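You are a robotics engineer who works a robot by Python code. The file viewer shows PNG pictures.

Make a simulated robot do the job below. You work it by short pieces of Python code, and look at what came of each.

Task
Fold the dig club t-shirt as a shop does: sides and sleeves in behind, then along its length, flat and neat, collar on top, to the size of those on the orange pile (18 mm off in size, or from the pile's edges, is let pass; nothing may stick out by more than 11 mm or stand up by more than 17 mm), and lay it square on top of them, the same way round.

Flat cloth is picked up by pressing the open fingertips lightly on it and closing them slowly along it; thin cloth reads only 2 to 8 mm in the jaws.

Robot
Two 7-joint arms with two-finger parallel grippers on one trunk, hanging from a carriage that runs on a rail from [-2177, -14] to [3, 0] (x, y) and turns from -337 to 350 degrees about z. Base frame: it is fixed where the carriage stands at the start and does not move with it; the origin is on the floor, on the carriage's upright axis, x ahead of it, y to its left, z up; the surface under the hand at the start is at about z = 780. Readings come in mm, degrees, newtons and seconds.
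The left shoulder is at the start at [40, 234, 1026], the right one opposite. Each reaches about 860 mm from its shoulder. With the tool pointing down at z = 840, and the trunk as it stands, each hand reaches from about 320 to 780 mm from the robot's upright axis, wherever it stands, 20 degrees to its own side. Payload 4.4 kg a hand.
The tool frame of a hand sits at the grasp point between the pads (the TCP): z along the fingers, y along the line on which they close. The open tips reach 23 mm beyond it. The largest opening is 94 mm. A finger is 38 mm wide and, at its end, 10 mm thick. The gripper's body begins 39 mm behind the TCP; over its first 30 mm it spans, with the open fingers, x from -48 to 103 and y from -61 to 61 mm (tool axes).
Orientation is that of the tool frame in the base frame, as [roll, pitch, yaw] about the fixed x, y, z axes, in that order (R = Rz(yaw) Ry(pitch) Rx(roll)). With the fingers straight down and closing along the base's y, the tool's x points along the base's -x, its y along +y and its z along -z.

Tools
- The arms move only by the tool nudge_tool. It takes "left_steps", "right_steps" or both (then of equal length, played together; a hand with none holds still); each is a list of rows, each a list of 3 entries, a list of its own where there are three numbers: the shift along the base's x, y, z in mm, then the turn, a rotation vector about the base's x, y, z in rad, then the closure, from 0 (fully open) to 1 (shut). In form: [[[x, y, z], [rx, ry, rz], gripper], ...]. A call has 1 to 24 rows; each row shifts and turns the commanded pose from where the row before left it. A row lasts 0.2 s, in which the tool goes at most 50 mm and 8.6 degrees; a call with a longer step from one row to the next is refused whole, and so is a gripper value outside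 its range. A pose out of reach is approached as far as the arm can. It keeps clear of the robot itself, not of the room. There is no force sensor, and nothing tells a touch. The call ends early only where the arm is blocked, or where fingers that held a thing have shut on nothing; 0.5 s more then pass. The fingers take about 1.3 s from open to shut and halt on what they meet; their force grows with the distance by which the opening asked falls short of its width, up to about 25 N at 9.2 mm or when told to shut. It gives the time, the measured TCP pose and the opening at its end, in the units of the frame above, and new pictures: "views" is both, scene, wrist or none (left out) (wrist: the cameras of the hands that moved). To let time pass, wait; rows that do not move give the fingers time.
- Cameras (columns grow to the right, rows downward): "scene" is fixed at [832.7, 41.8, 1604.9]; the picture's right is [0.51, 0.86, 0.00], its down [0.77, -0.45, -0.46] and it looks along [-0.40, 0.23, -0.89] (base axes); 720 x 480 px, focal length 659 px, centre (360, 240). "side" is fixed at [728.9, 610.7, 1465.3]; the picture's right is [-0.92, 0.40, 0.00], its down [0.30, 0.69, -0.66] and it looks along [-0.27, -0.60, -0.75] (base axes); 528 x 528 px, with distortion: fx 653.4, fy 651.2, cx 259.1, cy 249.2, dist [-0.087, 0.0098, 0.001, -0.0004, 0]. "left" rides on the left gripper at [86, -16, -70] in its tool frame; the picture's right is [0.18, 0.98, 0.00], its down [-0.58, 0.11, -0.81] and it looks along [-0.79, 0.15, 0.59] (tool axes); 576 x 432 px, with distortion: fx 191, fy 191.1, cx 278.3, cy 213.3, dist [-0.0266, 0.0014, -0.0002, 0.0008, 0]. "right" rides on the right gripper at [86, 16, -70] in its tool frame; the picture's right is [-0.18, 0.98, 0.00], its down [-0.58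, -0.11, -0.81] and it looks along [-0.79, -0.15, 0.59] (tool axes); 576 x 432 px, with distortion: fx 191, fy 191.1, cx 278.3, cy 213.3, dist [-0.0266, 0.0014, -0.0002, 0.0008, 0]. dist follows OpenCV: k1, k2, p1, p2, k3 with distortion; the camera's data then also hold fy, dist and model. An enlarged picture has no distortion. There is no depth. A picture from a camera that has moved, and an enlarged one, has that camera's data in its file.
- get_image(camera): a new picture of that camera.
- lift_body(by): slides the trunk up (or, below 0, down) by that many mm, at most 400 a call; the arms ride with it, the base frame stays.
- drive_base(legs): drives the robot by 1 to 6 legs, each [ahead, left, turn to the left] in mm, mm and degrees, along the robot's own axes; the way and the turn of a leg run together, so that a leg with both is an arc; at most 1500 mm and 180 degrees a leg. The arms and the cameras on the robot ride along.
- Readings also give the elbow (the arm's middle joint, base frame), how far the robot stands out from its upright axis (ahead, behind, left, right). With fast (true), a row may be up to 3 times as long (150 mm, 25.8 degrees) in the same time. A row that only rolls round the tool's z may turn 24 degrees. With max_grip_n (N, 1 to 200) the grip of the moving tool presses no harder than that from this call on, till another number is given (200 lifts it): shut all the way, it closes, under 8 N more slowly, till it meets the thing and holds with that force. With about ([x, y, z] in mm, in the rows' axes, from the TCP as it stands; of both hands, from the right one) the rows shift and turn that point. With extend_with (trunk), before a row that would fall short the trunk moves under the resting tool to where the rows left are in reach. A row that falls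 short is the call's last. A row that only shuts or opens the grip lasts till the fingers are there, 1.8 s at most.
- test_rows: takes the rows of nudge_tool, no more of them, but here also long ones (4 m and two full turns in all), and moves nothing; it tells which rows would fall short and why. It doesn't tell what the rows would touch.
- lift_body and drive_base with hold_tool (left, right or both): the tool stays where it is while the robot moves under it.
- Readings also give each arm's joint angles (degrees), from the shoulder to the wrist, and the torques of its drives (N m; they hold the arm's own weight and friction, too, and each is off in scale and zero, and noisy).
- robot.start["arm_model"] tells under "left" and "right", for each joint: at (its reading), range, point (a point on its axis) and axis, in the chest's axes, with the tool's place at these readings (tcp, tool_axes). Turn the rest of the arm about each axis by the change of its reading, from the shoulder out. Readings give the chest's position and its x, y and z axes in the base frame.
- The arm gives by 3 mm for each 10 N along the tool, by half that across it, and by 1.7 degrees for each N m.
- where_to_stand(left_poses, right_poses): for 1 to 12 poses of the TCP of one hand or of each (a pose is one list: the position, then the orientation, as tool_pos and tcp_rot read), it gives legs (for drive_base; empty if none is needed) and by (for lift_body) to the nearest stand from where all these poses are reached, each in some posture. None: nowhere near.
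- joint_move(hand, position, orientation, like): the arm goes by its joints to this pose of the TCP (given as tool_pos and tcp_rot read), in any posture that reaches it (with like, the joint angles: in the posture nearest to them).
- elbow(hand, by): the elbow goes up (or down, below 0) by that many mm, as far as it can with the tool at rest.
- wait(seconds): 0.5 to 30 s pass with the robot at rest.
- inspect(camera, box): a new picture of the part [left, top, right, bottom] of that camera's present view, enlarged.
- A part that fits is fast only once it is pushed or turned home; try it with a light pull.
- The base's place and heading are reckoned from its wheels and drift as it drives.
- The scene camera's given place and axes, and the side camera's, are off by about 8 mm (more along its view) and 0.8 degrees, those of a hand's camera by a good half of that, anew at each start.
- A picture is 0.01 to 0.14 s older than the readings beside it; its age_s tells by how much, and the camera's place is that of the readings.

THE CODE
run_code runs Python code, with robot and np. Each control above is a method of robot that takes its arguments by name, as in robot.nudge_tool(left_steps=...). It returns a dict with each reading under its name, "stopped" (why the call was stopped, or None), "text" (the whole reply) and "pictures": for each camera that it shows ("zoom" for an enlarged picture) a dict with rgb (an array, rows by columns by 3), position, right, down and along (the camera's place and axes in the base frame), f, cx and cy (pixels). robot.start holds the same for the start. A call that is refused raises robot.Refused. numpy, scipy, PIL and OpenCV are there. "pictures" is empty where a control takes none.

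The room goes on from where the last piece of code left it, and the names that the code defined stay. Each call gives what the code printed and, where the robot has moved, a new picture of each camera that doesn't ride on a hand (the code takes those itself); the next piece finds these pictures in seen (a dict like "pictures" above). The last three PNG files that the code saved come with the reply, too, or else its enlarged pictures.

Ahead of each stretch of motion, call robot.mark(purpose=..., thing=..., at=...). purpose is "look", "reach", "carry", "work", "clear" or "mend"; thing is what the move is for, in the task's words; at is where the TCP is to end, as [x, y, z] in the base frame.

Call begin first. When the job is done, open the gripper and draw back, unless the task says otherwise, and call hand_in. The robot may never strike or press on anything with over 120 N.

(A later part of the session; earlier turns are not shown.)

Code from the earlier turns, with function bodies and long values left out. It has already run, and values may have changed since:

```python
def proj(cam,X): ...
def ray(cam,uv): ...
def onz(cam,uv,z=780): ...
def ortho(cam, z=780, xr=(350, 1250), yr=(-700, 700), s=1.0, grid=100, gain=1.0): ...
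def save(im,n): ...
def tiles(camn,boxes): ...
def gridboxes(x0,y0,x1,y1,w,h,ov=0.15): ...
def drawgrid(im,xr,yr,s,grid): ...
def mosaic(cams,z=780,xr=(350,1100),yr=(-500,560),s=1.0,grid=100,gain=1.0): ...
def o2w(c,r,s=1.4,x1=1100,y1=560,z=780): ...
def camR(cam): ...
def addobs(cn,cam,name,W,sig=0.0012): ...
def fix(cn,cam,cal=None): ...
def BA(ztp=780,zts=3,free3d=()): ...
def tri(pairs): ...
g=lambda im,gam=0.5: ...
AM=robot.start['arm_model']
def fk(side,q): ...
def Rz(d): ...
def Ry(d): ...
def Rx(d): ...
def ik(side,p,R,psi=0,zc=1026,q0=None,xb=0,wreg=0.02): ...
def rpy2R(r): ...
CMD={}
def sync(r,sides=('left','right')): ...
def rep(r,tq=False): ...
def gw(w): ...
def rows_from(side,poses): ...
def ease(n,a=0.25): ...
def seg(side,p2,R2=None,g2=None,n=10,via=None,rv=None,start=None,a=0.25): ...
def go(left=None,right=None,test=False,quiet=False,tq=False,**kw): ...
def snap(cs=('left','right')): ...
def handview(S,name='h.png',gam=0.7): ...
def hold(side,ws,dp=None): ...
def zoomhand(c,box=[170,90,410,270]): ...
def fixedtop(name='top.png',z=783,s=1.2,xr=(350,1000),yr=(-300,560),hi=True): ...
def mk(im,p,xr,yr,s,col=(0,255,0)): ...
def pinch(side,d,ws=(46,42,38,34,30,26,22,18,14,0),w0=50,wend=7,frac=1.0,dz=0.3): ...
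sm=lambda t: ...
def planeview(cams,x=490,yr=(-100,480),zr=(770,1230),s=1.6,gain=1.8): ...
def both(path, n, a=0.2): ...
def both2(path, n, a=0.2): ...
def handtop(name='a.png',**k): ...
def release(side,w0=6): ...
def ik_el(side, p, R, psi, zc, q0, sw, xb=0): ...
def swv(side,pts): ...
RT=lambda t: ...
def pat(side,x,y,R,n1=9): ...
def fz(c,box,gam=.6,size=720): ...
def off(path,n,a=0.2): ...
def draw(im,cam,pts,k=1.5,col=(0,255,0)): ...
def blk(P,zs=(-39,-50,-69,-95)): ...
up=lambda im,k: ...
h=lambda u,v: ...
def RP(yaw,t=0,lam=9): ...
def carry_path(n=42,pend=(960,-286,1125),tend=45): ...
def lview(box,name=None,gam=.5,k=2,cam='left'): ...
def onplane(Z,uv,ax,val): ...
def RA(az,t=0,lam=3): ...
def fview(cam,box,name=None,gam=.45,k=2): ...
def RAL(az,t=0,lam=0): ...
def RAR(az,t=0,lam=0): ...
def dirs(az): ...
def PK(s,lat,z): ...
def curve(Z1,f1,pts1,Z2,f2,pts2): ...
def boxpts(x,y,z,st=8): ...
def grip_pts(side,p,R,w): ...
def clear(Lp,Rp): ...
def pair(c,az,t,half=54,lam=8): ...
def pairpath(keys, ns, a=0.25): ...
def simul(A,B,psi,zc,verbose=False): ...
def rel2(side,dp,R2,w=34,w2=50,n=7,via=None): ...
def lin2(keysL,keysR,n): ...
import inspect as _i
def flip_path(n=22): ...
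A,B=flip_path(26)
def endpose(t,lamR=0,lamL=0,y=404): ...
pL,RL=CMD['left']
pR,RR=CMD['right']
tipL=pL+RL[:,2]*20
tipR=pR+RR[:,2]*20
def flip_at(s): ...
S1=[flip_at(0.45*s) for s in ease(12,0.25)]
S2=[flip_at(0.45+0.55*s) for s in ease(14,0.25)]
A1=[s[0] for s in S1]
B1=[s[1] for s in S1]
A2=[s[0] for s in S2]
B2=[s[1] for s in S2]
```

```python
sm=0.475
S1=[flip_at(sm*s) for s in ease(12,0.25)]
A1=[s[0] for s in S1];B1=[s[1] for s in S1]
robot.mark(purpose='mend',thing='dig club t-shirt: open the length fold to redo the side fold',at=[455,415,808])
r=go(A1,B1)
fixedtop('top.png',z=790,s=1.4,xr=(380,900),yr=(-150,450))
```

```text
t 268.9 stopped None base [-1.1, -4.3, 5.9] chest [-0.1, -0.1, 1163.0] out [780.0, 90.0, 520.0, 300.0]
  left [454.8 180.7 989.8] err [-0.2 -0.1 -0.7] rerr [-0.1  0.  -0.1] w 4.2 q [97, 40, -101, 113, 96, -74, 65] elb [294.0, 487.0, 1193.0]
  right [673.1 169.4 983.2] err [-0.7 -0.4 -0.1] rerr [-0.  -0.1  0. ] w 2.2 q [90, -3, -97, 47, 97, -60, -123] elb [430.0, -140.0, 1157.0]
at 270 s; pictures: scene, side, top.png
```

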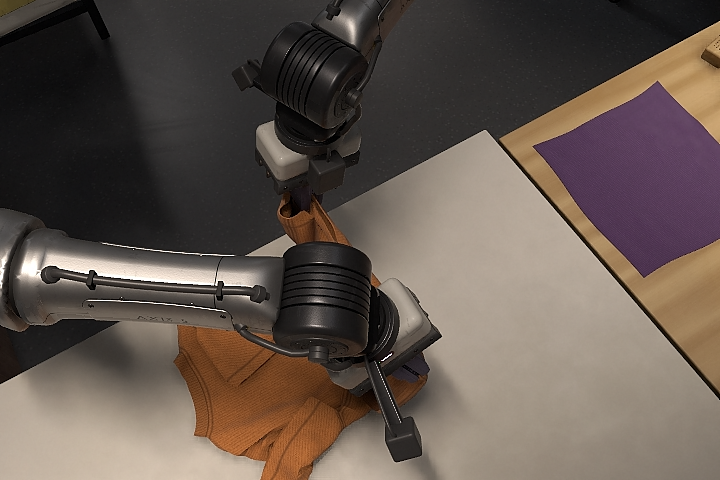

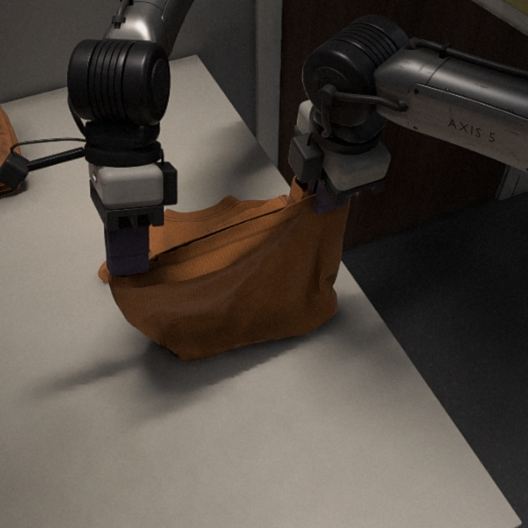

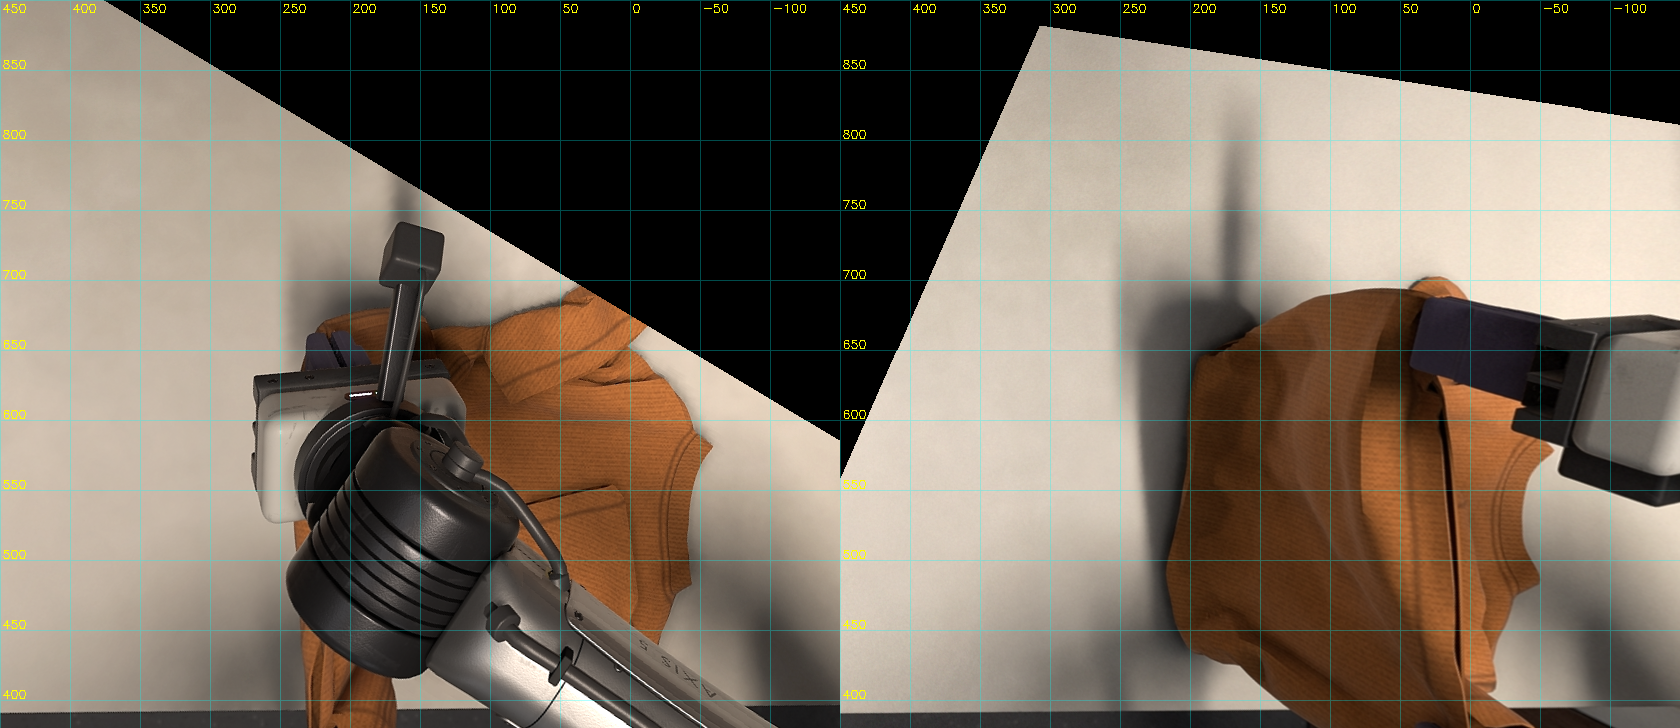

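```python
C0={s:CMD[s] for s in CMD}
r=robot.drive_base(legs=[[0,0,48]],hold_tool='both'); sync(r); rep(r)
r=robot.lift_body(by=-115,hold_tool='both'); sync(r); rep(r)
for s in CMD: print(s,(CMD[s][0]-C0[s][0]).round(1))
S2=[flip_at(sm+(1-sm)*s) for s in ease(14,0.25)]
A2=[s[0] for s in S2];B2=[s[1] for s in S2]
go(A2,B2,test=True)
```

```text
t 277.0 stopped None base [0.5, 2.2, 53.7] chest [0.2, 0.1, 1163.6] out [570.0, 90.0, 310.0, 660.0]
  left [455.8 179.8 990.2] err [0. 0. 0.] rerr [0. 0. 0.] w 4.2 q [93, -21, -96, 66, 103, -80, 31] elb [164.0, 350.1, 1177.0]
  right [674.7 167.9 983.2] err [0. 0. 0.] rerr [0. 0. 0.] w 2.2 q [100, 74, -107, 104, 80, -59, -90] elb [574.0, -209.0, 1176.0]
t 279.6 stopped None base [0.5, 2.2, 53.7] chest [-0.0, -0.0, 1050.8] out [570.0, 90.0, 310.0, 660.0]
  left [455.8 180.  990.4] err [0. 0. 0.] rerr [0. 0. 0.] w 4.2 q [102, -21, -88, 63, 109, -89, 30] elb [160.0, 342.0, 1125.0]
  right [674.2 167.9 983.5] err [0. 0. 0.] rerr [0. 0. 0.] w 2.2 q [109, 74, -101, 103, 87, -73, -94] elb [572.0, -210.0, 1089.0]
left [ 0.8 -0.8 -0.1]
right [ 0.4 -1.9  0.2]
max step [(np.float64(30.2), np.float64(1.3)), (np.float64(31.2), np.float64(3.0))]
every row is in reach
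at 280 s; pictures: scene, side
```

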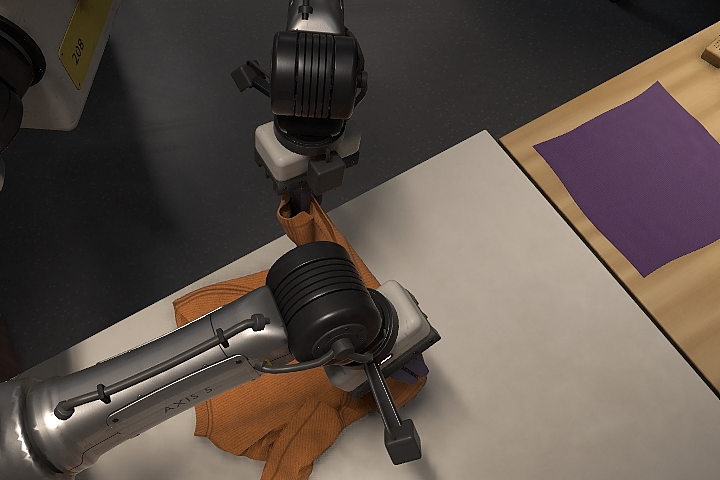

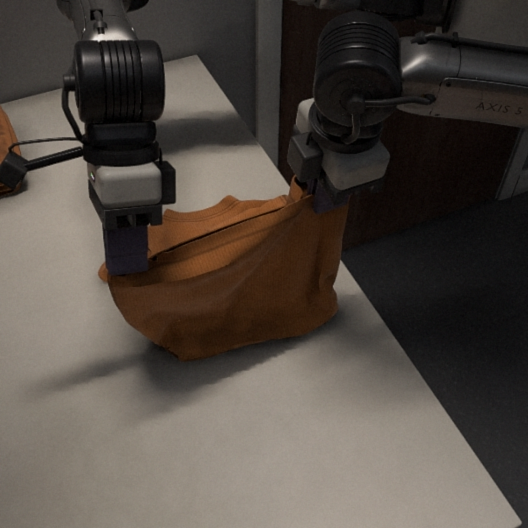

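```python
r=go(A2,B2)
fixedtop('top.png',z=790,s=1.4,xr=(380,900),yr=(-100,500))
lview([100,0,476,282],'l.png',k=2,cam='left')
lview([100,0,476,282],'r.png',k=2,cam='right')
```

```text
t 283.2 stopped None base [0.5, 2.2, 53.7] chest [0.2, 0.3, 1048.8] out [790.0, 90.0, 310.0, 380.0]
  left [454.8 412.2 809.6] err [-0.2  0.1  1.3] rerr [-0.2 -0.1 -0.2] w 4.2 q [81, -17, -87, 23, 105, -90, -16] elb [149.0, 369.0, 995.0]
  right [674.1 408.8 809.1] err [ 0.3  0.7 -0. ] rerr [ 0.2  0.1 -0.2] w 2.2 q [86, 12, -106, 22, 88, -85, -116] elb [469.0, 167.0, 1013.0]
at 284 s; pictures: scene, side, top.png, l.png, r.png
```

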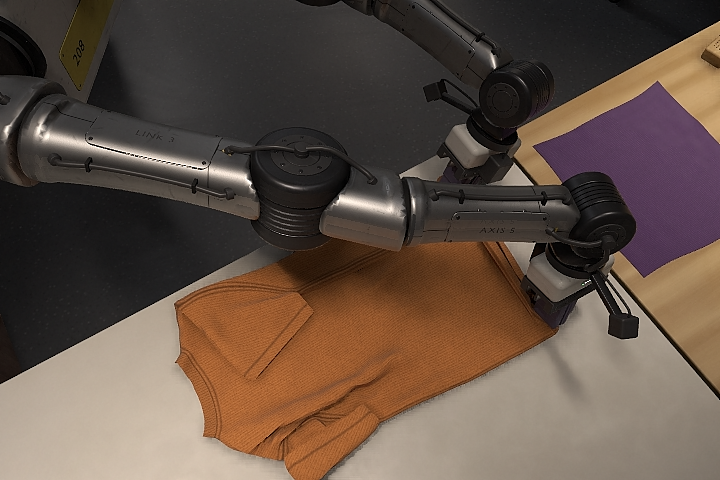

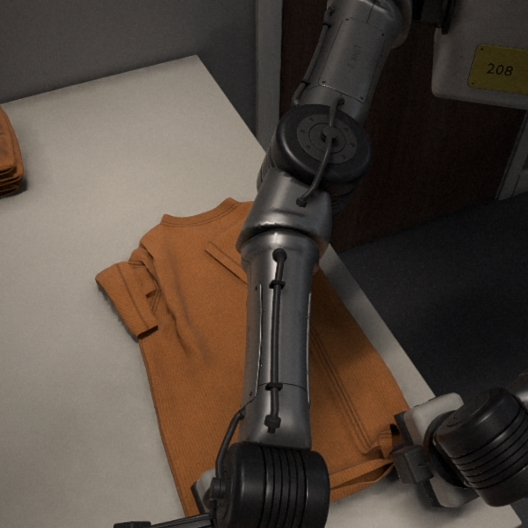

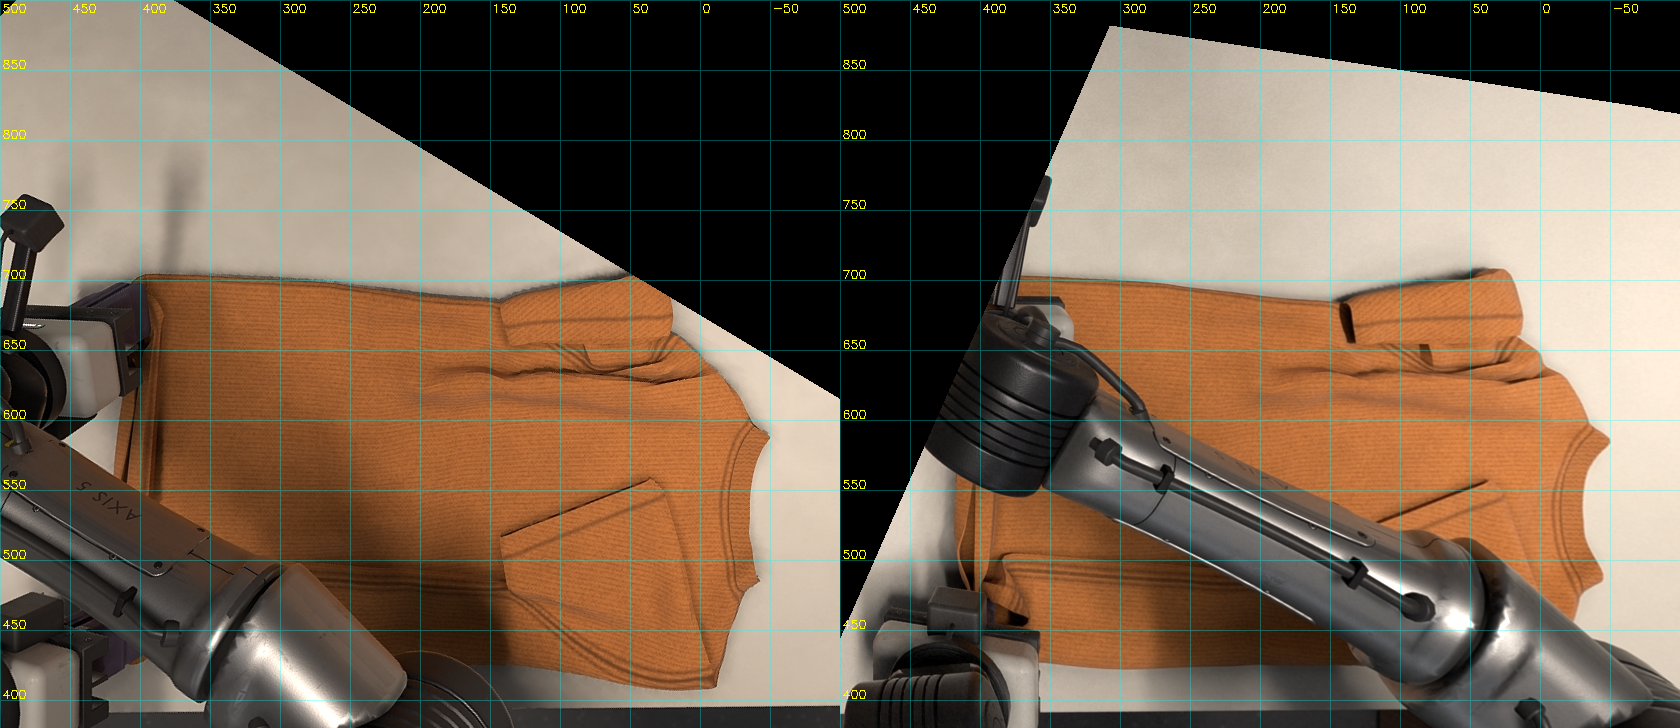

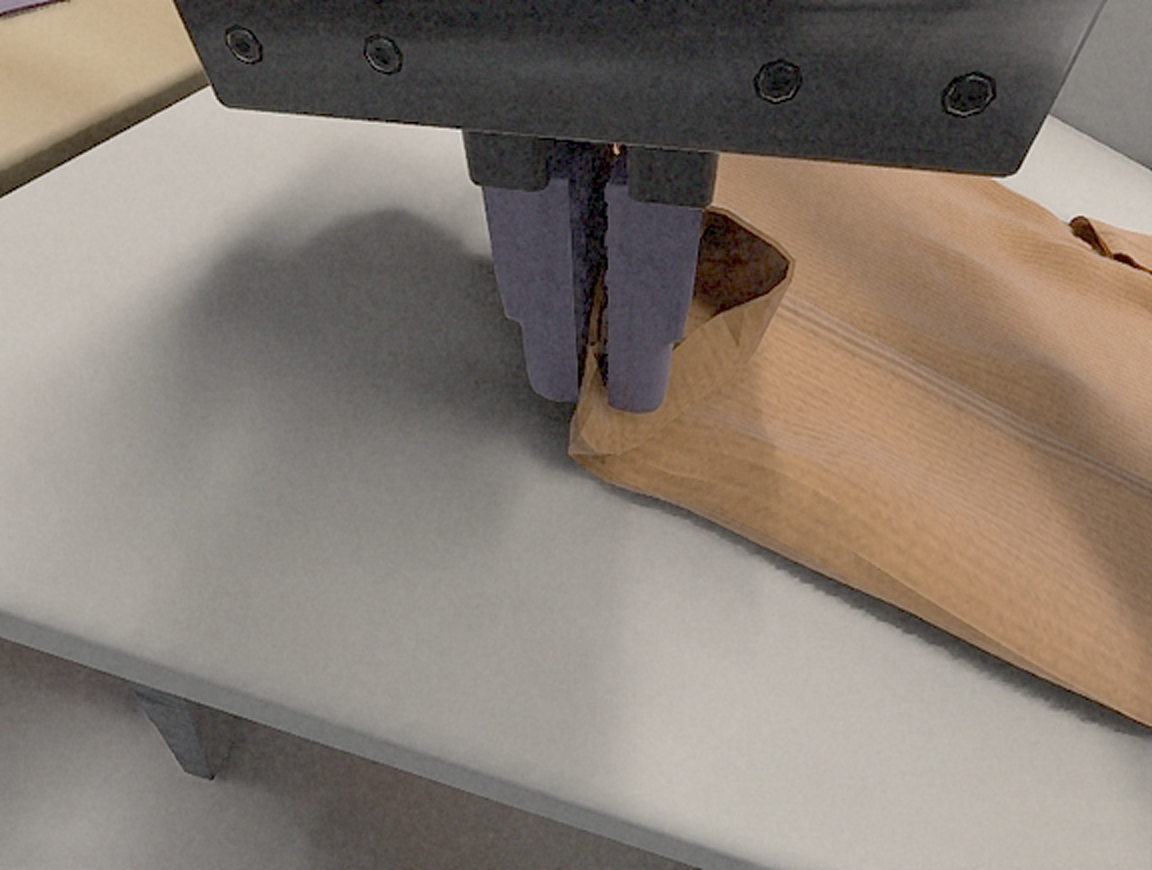

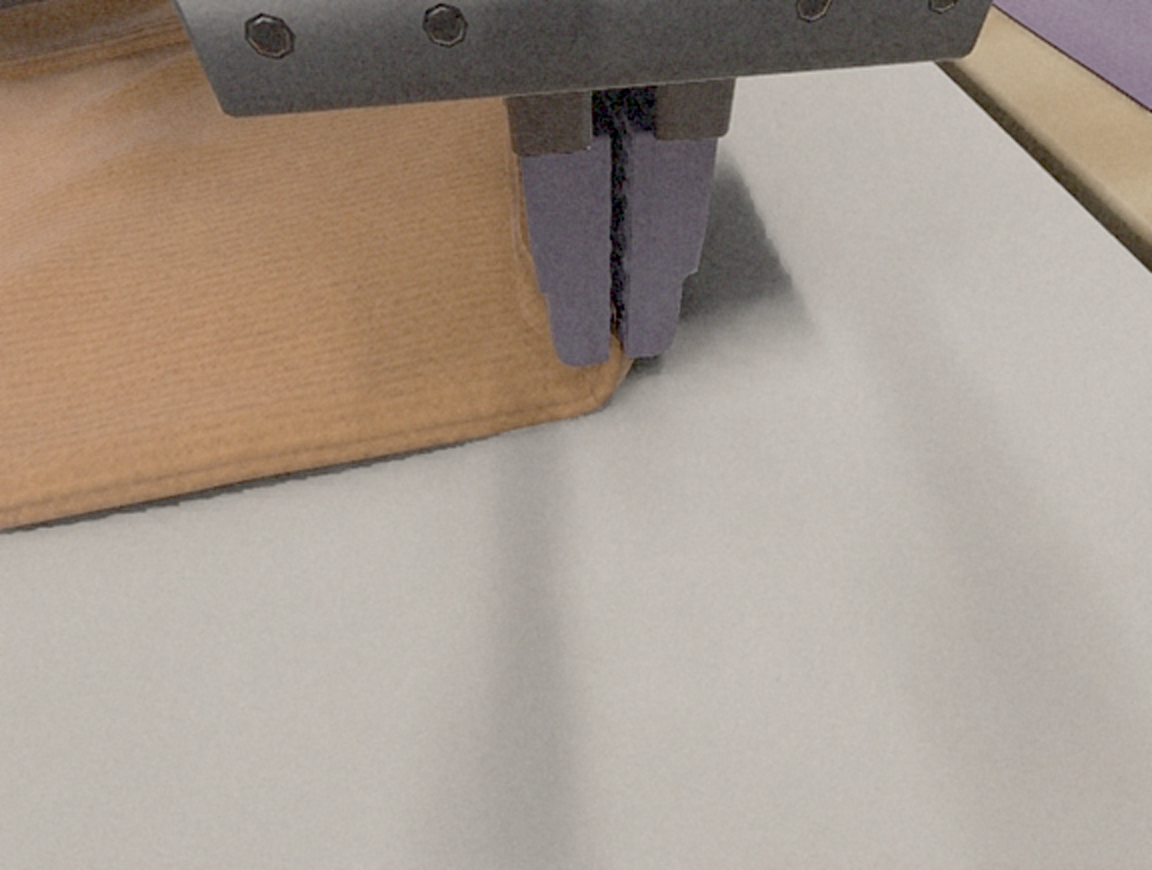

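```python
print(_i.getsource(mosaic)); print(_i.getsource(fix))
P0=robot.start['pictures']
out=[mosaic([fix(c,P0[c])],z=783,s=1.2,xr=(350,1000),yr=(-250,500),gain=gn,grid=50) for c,gn in (('scene',1.15),('side',1.45))]
save(np.hstack(out),'start.png')
import os; print(sorted(os.listdir('.')))
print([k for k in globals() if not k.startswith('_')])
```

```text
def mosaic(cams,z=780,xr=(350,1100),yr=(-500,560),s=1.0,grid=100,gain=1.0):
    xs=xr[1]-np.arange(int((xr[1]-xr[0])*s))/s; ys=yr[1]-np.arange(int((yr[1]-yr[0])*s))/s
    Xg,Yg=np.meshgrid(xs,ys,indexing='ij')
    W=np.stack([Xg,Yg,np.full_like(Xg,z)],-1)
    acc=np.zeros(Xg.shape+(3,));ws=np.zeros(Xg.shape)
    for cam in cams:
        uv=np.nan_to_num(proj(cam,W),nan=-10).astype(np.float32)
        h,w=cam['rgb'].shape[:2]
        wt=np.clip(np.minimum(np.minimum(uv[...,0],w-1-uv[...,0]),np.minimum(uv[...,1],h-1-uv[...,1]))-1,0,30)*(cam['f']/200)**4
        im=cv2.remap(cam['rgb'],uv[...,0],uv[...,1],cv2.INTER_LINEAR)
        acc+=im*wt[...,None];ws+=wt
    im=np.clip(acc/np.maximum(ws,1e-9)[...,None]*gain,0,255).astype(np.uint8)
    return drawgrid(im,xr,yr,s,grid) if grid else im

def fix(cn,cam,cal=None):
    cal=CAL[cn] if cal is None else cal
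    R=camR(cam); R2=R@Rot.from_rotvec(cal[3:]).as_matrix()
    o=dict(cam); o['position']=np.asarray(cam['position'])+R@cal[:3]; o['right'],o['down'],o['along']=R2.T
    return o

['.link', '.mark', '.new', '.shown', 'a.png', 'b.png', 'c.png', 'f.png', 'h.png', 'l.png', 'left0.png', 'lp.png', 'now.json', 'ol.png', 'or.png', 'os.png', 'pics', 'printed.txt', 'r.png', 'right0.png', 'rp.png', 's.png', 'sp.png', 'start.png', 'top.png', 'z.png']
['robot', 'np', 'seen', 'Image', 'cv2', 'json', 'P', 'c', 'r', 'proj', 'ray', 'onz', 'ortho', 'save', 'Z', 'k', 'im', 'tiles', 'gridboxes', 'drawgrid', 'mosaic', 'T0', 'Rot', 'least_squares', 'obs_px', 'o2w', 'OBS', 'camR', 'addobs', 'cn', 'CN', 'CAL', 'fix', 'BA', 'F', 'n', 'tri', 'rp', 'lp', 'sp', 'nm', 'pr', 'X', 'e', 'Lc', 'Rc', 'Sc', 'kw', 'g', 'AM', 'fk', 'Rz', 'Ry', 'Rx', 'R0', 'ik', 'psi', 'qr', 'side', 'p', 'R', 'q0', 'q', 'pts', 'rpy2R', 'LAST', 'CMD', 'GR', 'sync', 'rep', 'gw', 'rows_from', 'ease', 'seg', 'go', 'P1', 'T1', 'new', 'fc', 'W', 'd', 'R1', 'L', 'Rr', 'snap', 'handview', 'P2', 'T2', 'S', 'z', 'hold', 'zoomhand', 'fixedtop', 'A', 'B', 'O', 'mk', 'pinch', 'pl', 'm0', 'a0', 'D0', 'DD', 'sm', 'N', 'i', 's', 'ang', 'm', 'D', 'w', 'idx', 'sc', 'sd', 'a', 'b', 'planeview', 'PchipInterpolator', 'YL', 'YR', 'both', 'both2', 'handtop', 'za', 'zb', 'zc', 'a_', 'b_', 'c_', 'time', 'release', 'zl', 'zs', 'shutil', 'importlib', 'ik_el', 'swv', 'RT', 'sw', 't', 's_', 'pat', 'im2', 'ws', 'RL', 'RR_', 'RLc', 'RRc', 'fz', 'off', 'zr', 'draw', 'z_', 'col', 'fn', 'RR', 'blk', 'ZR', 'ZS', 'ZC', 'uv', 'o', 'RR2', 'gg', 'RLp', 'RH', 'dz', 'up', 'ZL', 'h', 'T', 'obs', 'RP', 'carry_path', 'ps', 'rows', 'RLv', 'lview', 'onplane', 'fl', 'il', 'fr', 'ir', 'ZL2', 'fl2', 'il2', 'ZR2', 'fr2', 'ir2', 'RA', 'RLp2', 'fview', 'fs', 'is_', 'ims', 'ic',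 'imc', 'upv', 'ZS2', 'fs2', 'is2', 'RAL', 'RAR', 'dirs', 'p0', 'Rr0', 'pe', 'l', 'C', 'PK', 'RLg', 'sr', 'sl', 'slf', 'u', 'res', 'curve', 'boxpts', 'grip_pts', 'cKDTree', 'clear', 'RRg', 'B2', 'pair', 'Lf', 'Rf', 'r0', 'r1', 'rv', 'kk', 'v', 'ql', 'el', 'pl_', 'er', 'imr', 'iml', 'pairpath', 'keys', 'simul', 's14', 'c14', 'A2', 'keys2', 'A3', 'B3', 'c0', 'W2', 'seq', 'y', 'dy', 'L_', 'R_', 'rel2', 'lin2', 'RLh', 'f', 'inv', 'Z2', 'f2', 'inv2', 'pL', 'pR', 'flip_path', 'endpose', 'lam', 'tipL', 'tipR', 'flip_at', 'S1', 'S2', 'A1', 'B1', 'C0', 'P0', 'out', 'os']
at 284 s; pictures: start.png
```

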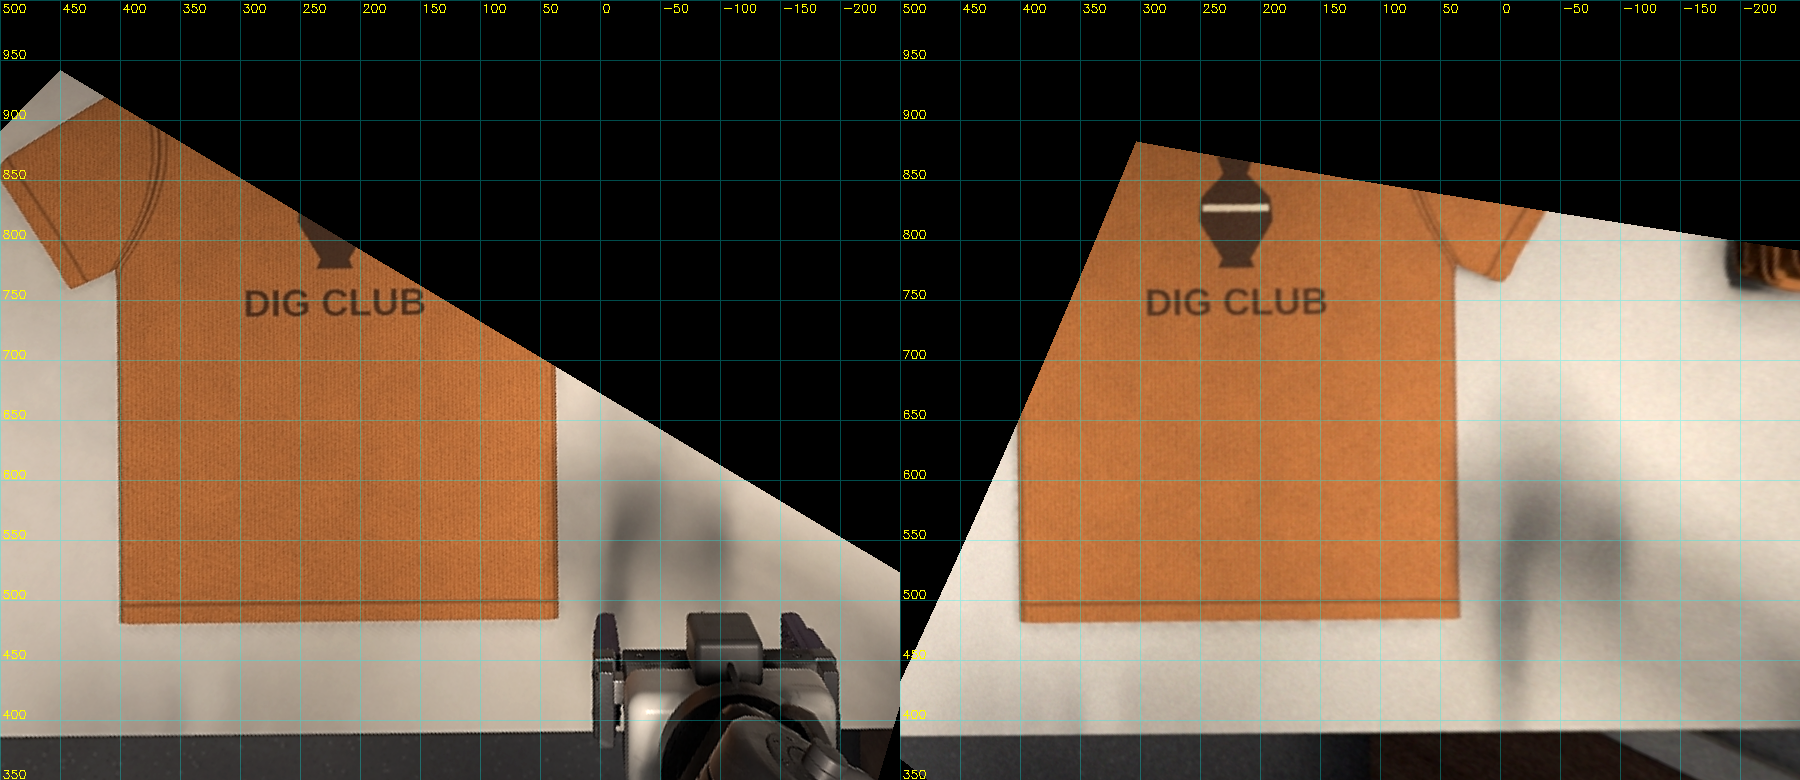

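```python
pL,RL=CMD['left']; pR,RR=CMD['right']
A=[(pL+[0,2,1],RL,gw(18)),(pL+[0,5,3],RL,gw(26)),(pL+[0,6,8],RL,gw(28))]
B=[(pR+[0,1,0],RR,gw(18)),(pR+[0,2,2],RR,gw(26)),(pR+[0,2,7],RR,gw(28))]
A+=seg('left',[480,372,885],RAL(0,0),gw(30),n=17,via=[455,425,890],start=A[-1],a=.2)
B+=seg('right',[590,20,890],RAR(5,-10),gw(36),n=17,via=[665,405,935],start=B[-1],a=.2)
o=simul(A,B,53.7,1049,True)
print([clear(a_,b_)[0] for a_,b_ in zip(A,B)])
for psi in (40,25,8): simul([A[-1]],[B[-1]],psi,1049,True)
r=go(A,B,test=True)
```

```text
0 [455. 414. 809.] [ 81 -17 -87  22 105 -90 -16] 0.0 [150. 368. 996.] | [674. 409. 809.] [  85   10 -106   19   88  -85 -117] 0.0 [ 463.  171. 1011.]
1 [455. 417. 811.] [ 81 -17 -87  20 105 -91 -17] 0.0 [153. 365. 997.] | [674. 410. 811.] [  86   10 -106   18   88  -86 -118] 0.0 [ 460.  174. 1011.]
2 [455. 418. 816.] [ 82 -17 -87  21 105 -91 -17] 0.0 [ 152.  366. 1000.] | [674. 410. 816.] [  86   10 -106   20   88  -86 -117] 0.0 [ 463.  171. 1015.]
3 [455. 418. 819.] [ 82 -17 -87  20 105 -92 -19] 0.0 [ 153.  365. 1002.] | [673. 410. 821.] [  86   10 -106   19   88  -87 -116] 0.0 [ 463.  172. 1017.]
4 [455. 419. 825.] [ 83 -18 -87  19 104 -93 -22] 0.0 [ 156.  362. 1006.] | [673. 408. 830.] [  87   11 -105   20   89  -88 -112] 0.0 [ 466.  170. 1023.]
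5 [455. 419. 833.] [ 84 -19 -88  19 104 -94 -27] 0.0 [ 158.  359. 1012.] | [671. 403. 843.] [  89   13 -105   24   90  -90 -106] 0.0 [ 477.  160. 1033.]
6 [456. 419. 842.] [ 85 -19 -88  19 103 -95 -33] 0.0 [ 160.  356. 1017.] | [668. 394. 856.] [  90   17 -104   31   91  -92  -97] 0.0 [ 493.  144. 1044.]
7 [457. 418. 849.] [ 85 -19 -89  19 103 -95 -38] 0.0 [ 161.  355. 1023.] | [665. 382. 867.] [  92   21 -103   38   92  -94  -89] 0.0 [ 510.  123. 1054.]
8 [458. 416. 856.] [ 86 -19 -89  21 102 -96 -43] 0.0 [ 161.  356. 1027.] | [661. 366. 877.] [  93   25 -103   45   93  -95  -80] 0.0 [ 527.   99. 1062.]
9 [459. 414. 862.] [ 87 -19 -90  22 101 -96 -48] 0.0 [ 161.  357. 1031.] | [656. 346. 885.] [  95   30 -102   53   95  -96  -71] 0.0 [ 542.   72. 1069.]
10 [460. 412. 868.] [ 88 -19 -90  24 100 -96 -52] 0.0 [ 160.  359. 1035.] | [651. 323. 891.] [  96   35 -102   61   96  -96  -62] 0.0 [ 557.   42. 1074.]
11 [462. 408. 873.] [ 88 -19 -90  27  99 -95 -57] 0.0 [ 159.  361. 1039.] | [646. 296. 896.] [  97   40 -101   68   98  -96  -54] 0.0 [ 569.    9. 1078.]
12 [464. 405. 877.] [ 89 -18 -91  29  99 -95 -61] 0.0 [ 158.  363. 1042.] | [639. 266. 900.] [  97   46 -101   76   99  -95  -46] 0.0 [ 579.  -27. 1080.]
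13 [466. 400. 880.] [ 89 -18 -91  31  98 -94 -65] 0.0 [ 157.  365. 1045.] | [632. 232. 902.] [  98   52 -101   84  100  -95  -38] 0.0 [ 585.  -66. 1080.]
14 [469. 395. 882.] [ 90 -18 -92  34  97 -93 -69] 0.0 [ 156.  367. 1048.] | [624. 194. 902.] [  99   58 -101   91  100  -94  -31] 0.0 [ 587. -109. 1078.]
15 [471. 390. 884.] [ 90 -17 -92  36  96 -92 -73] 0.0 [ 155.  368. 1050.] | [616. 153. 901.] [ 100   66 -101   98  101  -93  -25] 0.0 [ 584. -154. 1074.]
16 [474. 384. 885.] [ 91 -17 -92  38  95 -91 -78] 0.0 [ 154.  369. 1051.] | [607. 108. 899.] [ 100   73 -101  105  101  -93  -20] 0.0 [ 575. -203. 1067.]
17 [477. 378. 885.] [ 91 -17 -93  40  94 -90 -81] 0.0 [ 154.  370. 1053.] | [599.  66. 895.] [ 100   80 -101  111  100  -92  -16] 0.0 [ 560. -248. 1060.]
18 [479. 374. 885.] [ 91 -17 -93  42  93 -89 -84] 0.0 [ 153.  370. 1053.] | [593.  36. 892.] [ 100   86 -101  115  100  -92  -14] 0.0 [ 546. -279. 1054.]
19 [480. 372. 885.] [ 91 -17 -93  42  93 -89 -85] 0.0 [ 153.  371. 1053.] | [590.  20. 890.] [ 101   88 -101  116  100  -92  -14] 0.0 [ 538. -295. 1051.]
[71.3, 71.5, 71.7, 72.1, 69.9, 66.9, 67.2, 69.9, 74.0, 78.9, 83.7, 91.5, 102.8, 118.2, 138.1, 162.8, 192.3, 222.6, 245.0, 257.0]
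0 [480. 372. 885.] [ 91   6 -92  66  92 -88 -70] 0.0 [ 163.  452. 1055.] | [590.  20. 890.] [ 101   66 -104  106  103  -88  -16] 0.0 [ 530. -291. 1076.]
0 [480. 372. 885.] [ 91  29 -91  84  91 -89 -59] 0.0 [ 185.  512. 1052.] | [590.  20. 890.] [ 93  43 -95  93 102 -91 -21] 0.0 [ 501. -282. 1063.]
0 [480. 372. 885.] [ 89  54 -89 102  89 -90 -51] 0.0 [ 209.  555. 1045.] | [590.  20. 890.] [ 89  17 -88  73  97 -96 -31] 0.0 [ 447. -256. 1044.]
max step [(np.float64(8.5), np.float64(6.4)), (np.float64(45.7), np.float64(6.0))]
every row is in reach
at 284 s; pictures: scene, side
```

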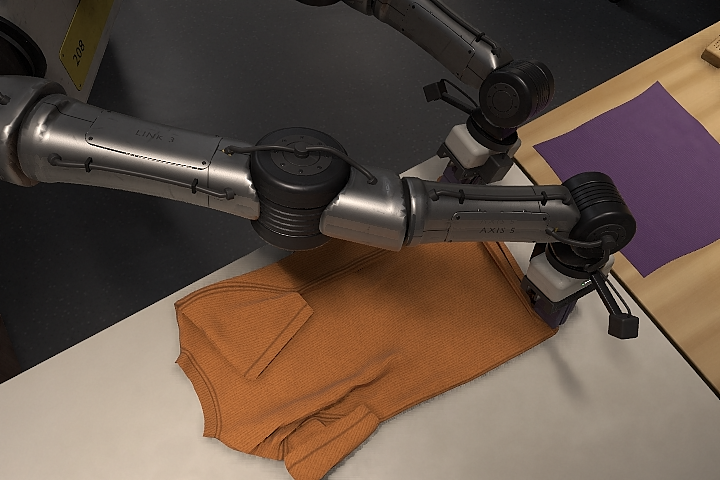

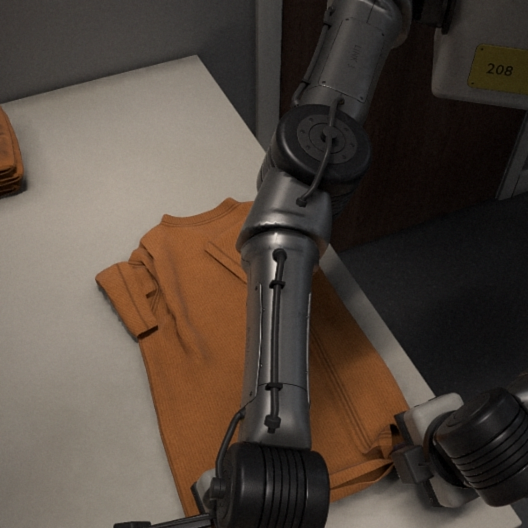

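```python
A=[(pL+[0,2,1],RL,gw(18)),(pL+[0,5,3],RL,gw(26)),(pL+[0,7,10],RL,gw(28)),(pL+[0,8,22],RL,gw(28))]
B=[(pR+[0,1,0],RR,gw(18)),(pR+[0,2,2],RR,gw(26)),(pR+[0,2,9],RR,gw(28)),(pR+[0,2,20],RR,gw(28))]
A+=seg('left',[480,372,885],RAL(0,0),gw(30),n=17,via=[455,425,895],start=A[-1],a=.2)
B+=seg('right',[590,20,890],RAR(5,-10),gw(36),n=17,via=[665,400,935],start=B[-1],a=.2)
robot.mark(purpose='reach',thing='near sleeve of the dig club t-shirt',at=[560,38,808])
r=go(A,B)
C0={s:CMD[s] for s in CMD}
r=robot.drive_base(legs=[[0,0,-45]],hold_tool='both'); sync(r); rep(r)
fixedtop('top.png',z=787,s=1.4,xr=(380,900),yr=(-100,500))
lview([0,0,576,432],'l.png',k=2,cam='left')
lview([0,0,576,432],'r.png',k=2,cam='right')
```

```text
t 288.5 stopped None base [0.5, 2.1, 53.7] chest [0.0, 0.3, 1048.7] out [670.0, 90.0, 310.0, 680.0]
  left [480.3 372.4 884.8] err [ 0.3  0.4 -0.2] rerr [ 0.1 -0.2 -0. ] w 28.2 q [92, -17, -95, 42, 96, -87, -85] elb [153.0, 369.0, 1058.0]
  right [590.   21.1 890. ] err [0.  1.1 0. ] rerr [-0.1 -0.   0. ] w 37.1 q [101, 89, -101, 116, 100, -92, -13] elb [538.0, -294.0, 1050.0]
t 295.2 stopped None base [1.7, 3.6, 9.2] chest [-0.0, 0.1, 1049.4] out [680.0, 90.0, 590.0, 400.0]
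  left [478.2 374.2 884.5] err [0. 0. 0.] rerr [0. 0. 0.] w 28.2 q [96, 52, -99, 101, 93, -85, -51] elb [206.0, 553.0, 1072.0]
  right [590.6  22.9 889.6] err [0. 0. 0.] rerr [0. 0. 0.] w 37.1 q [96, 18, -101, 74, 107, -89, -32] elb [450.0, -252.0, 1083.0]
at 295 s; pictures: scene, side, top.png, l.png, r.png
```

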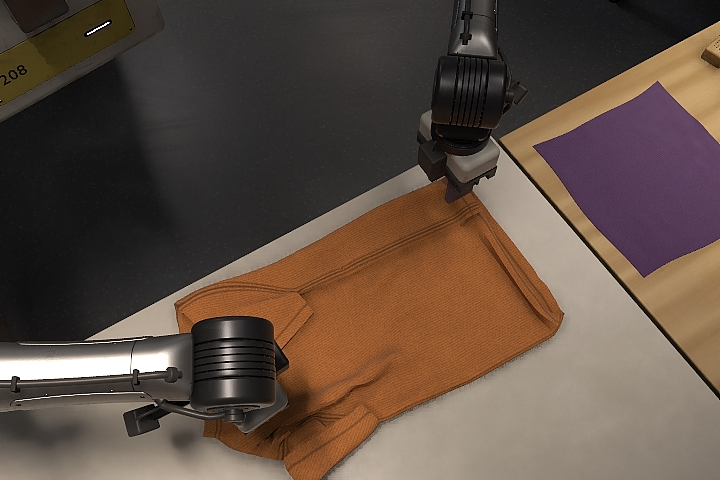

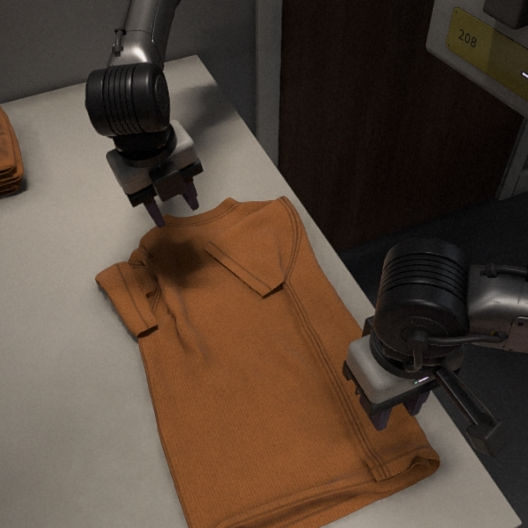

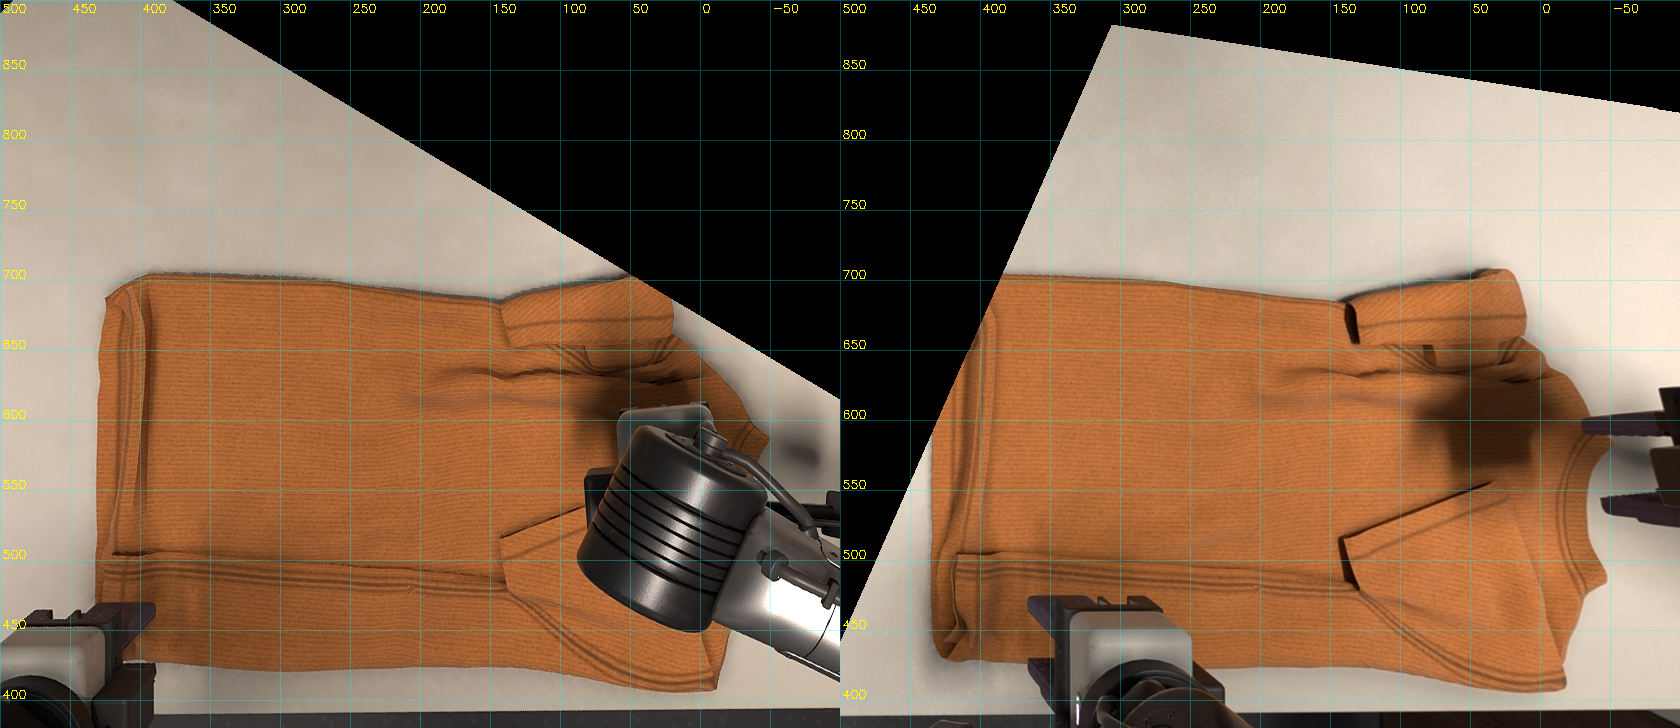

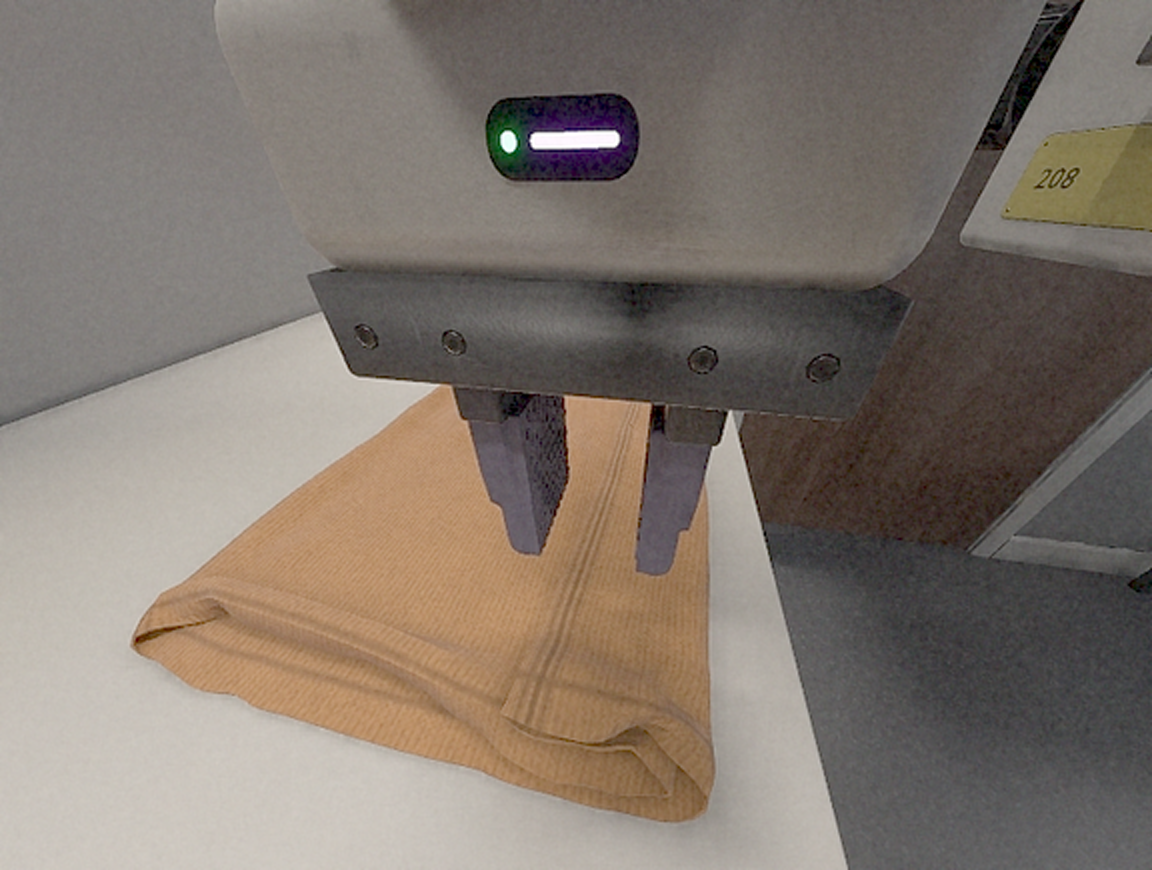

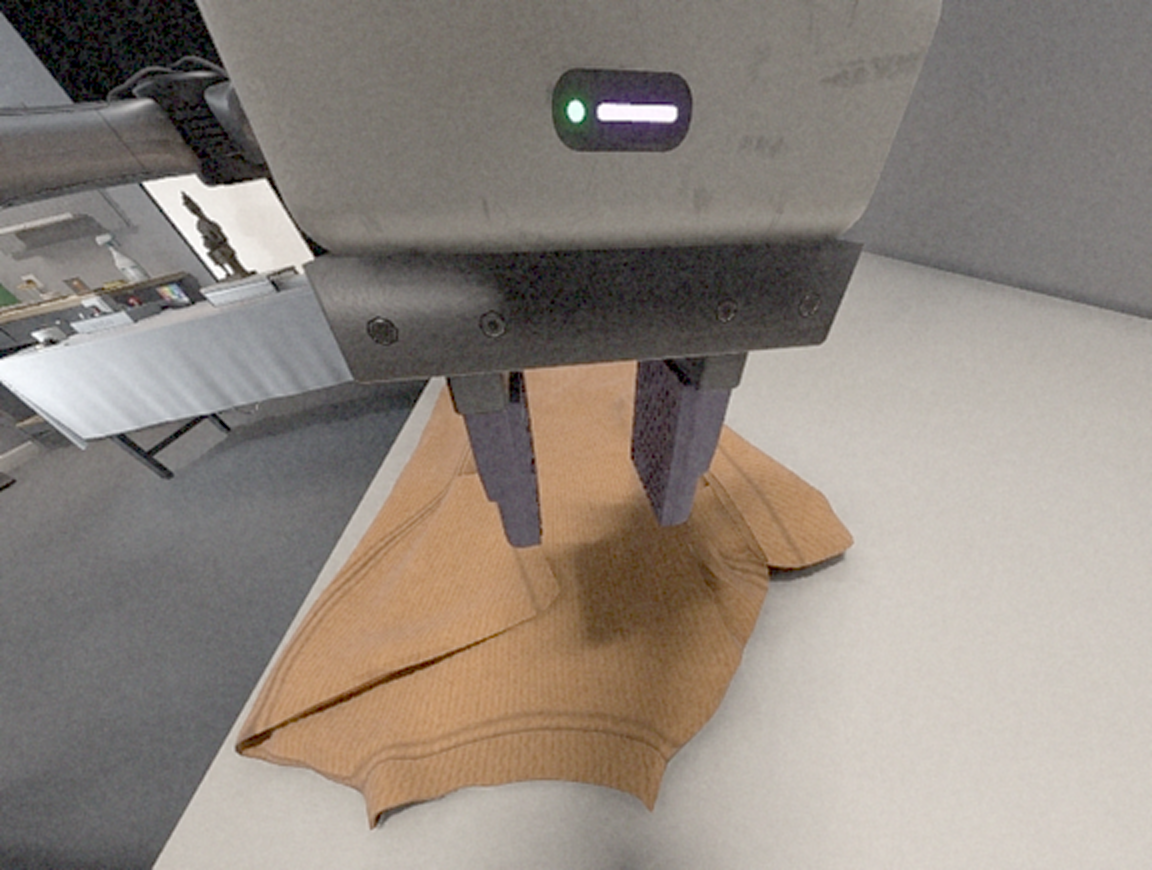

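```python
ZL,fl,il,iml=lview([200,0,530,170],'l.png',k=2,cam='left',gam=.6)
ZR,fr,ir,imr=lview([130,10,470,230],'r.png',k=2,cam='right',gam=.6)
ZS,fs,is_,ims=fview('side',[80,180,330,400],'s.png',k=2,gam=.55)
```

```text
at 295 s; pictures: l.png, r.png, s.png
```

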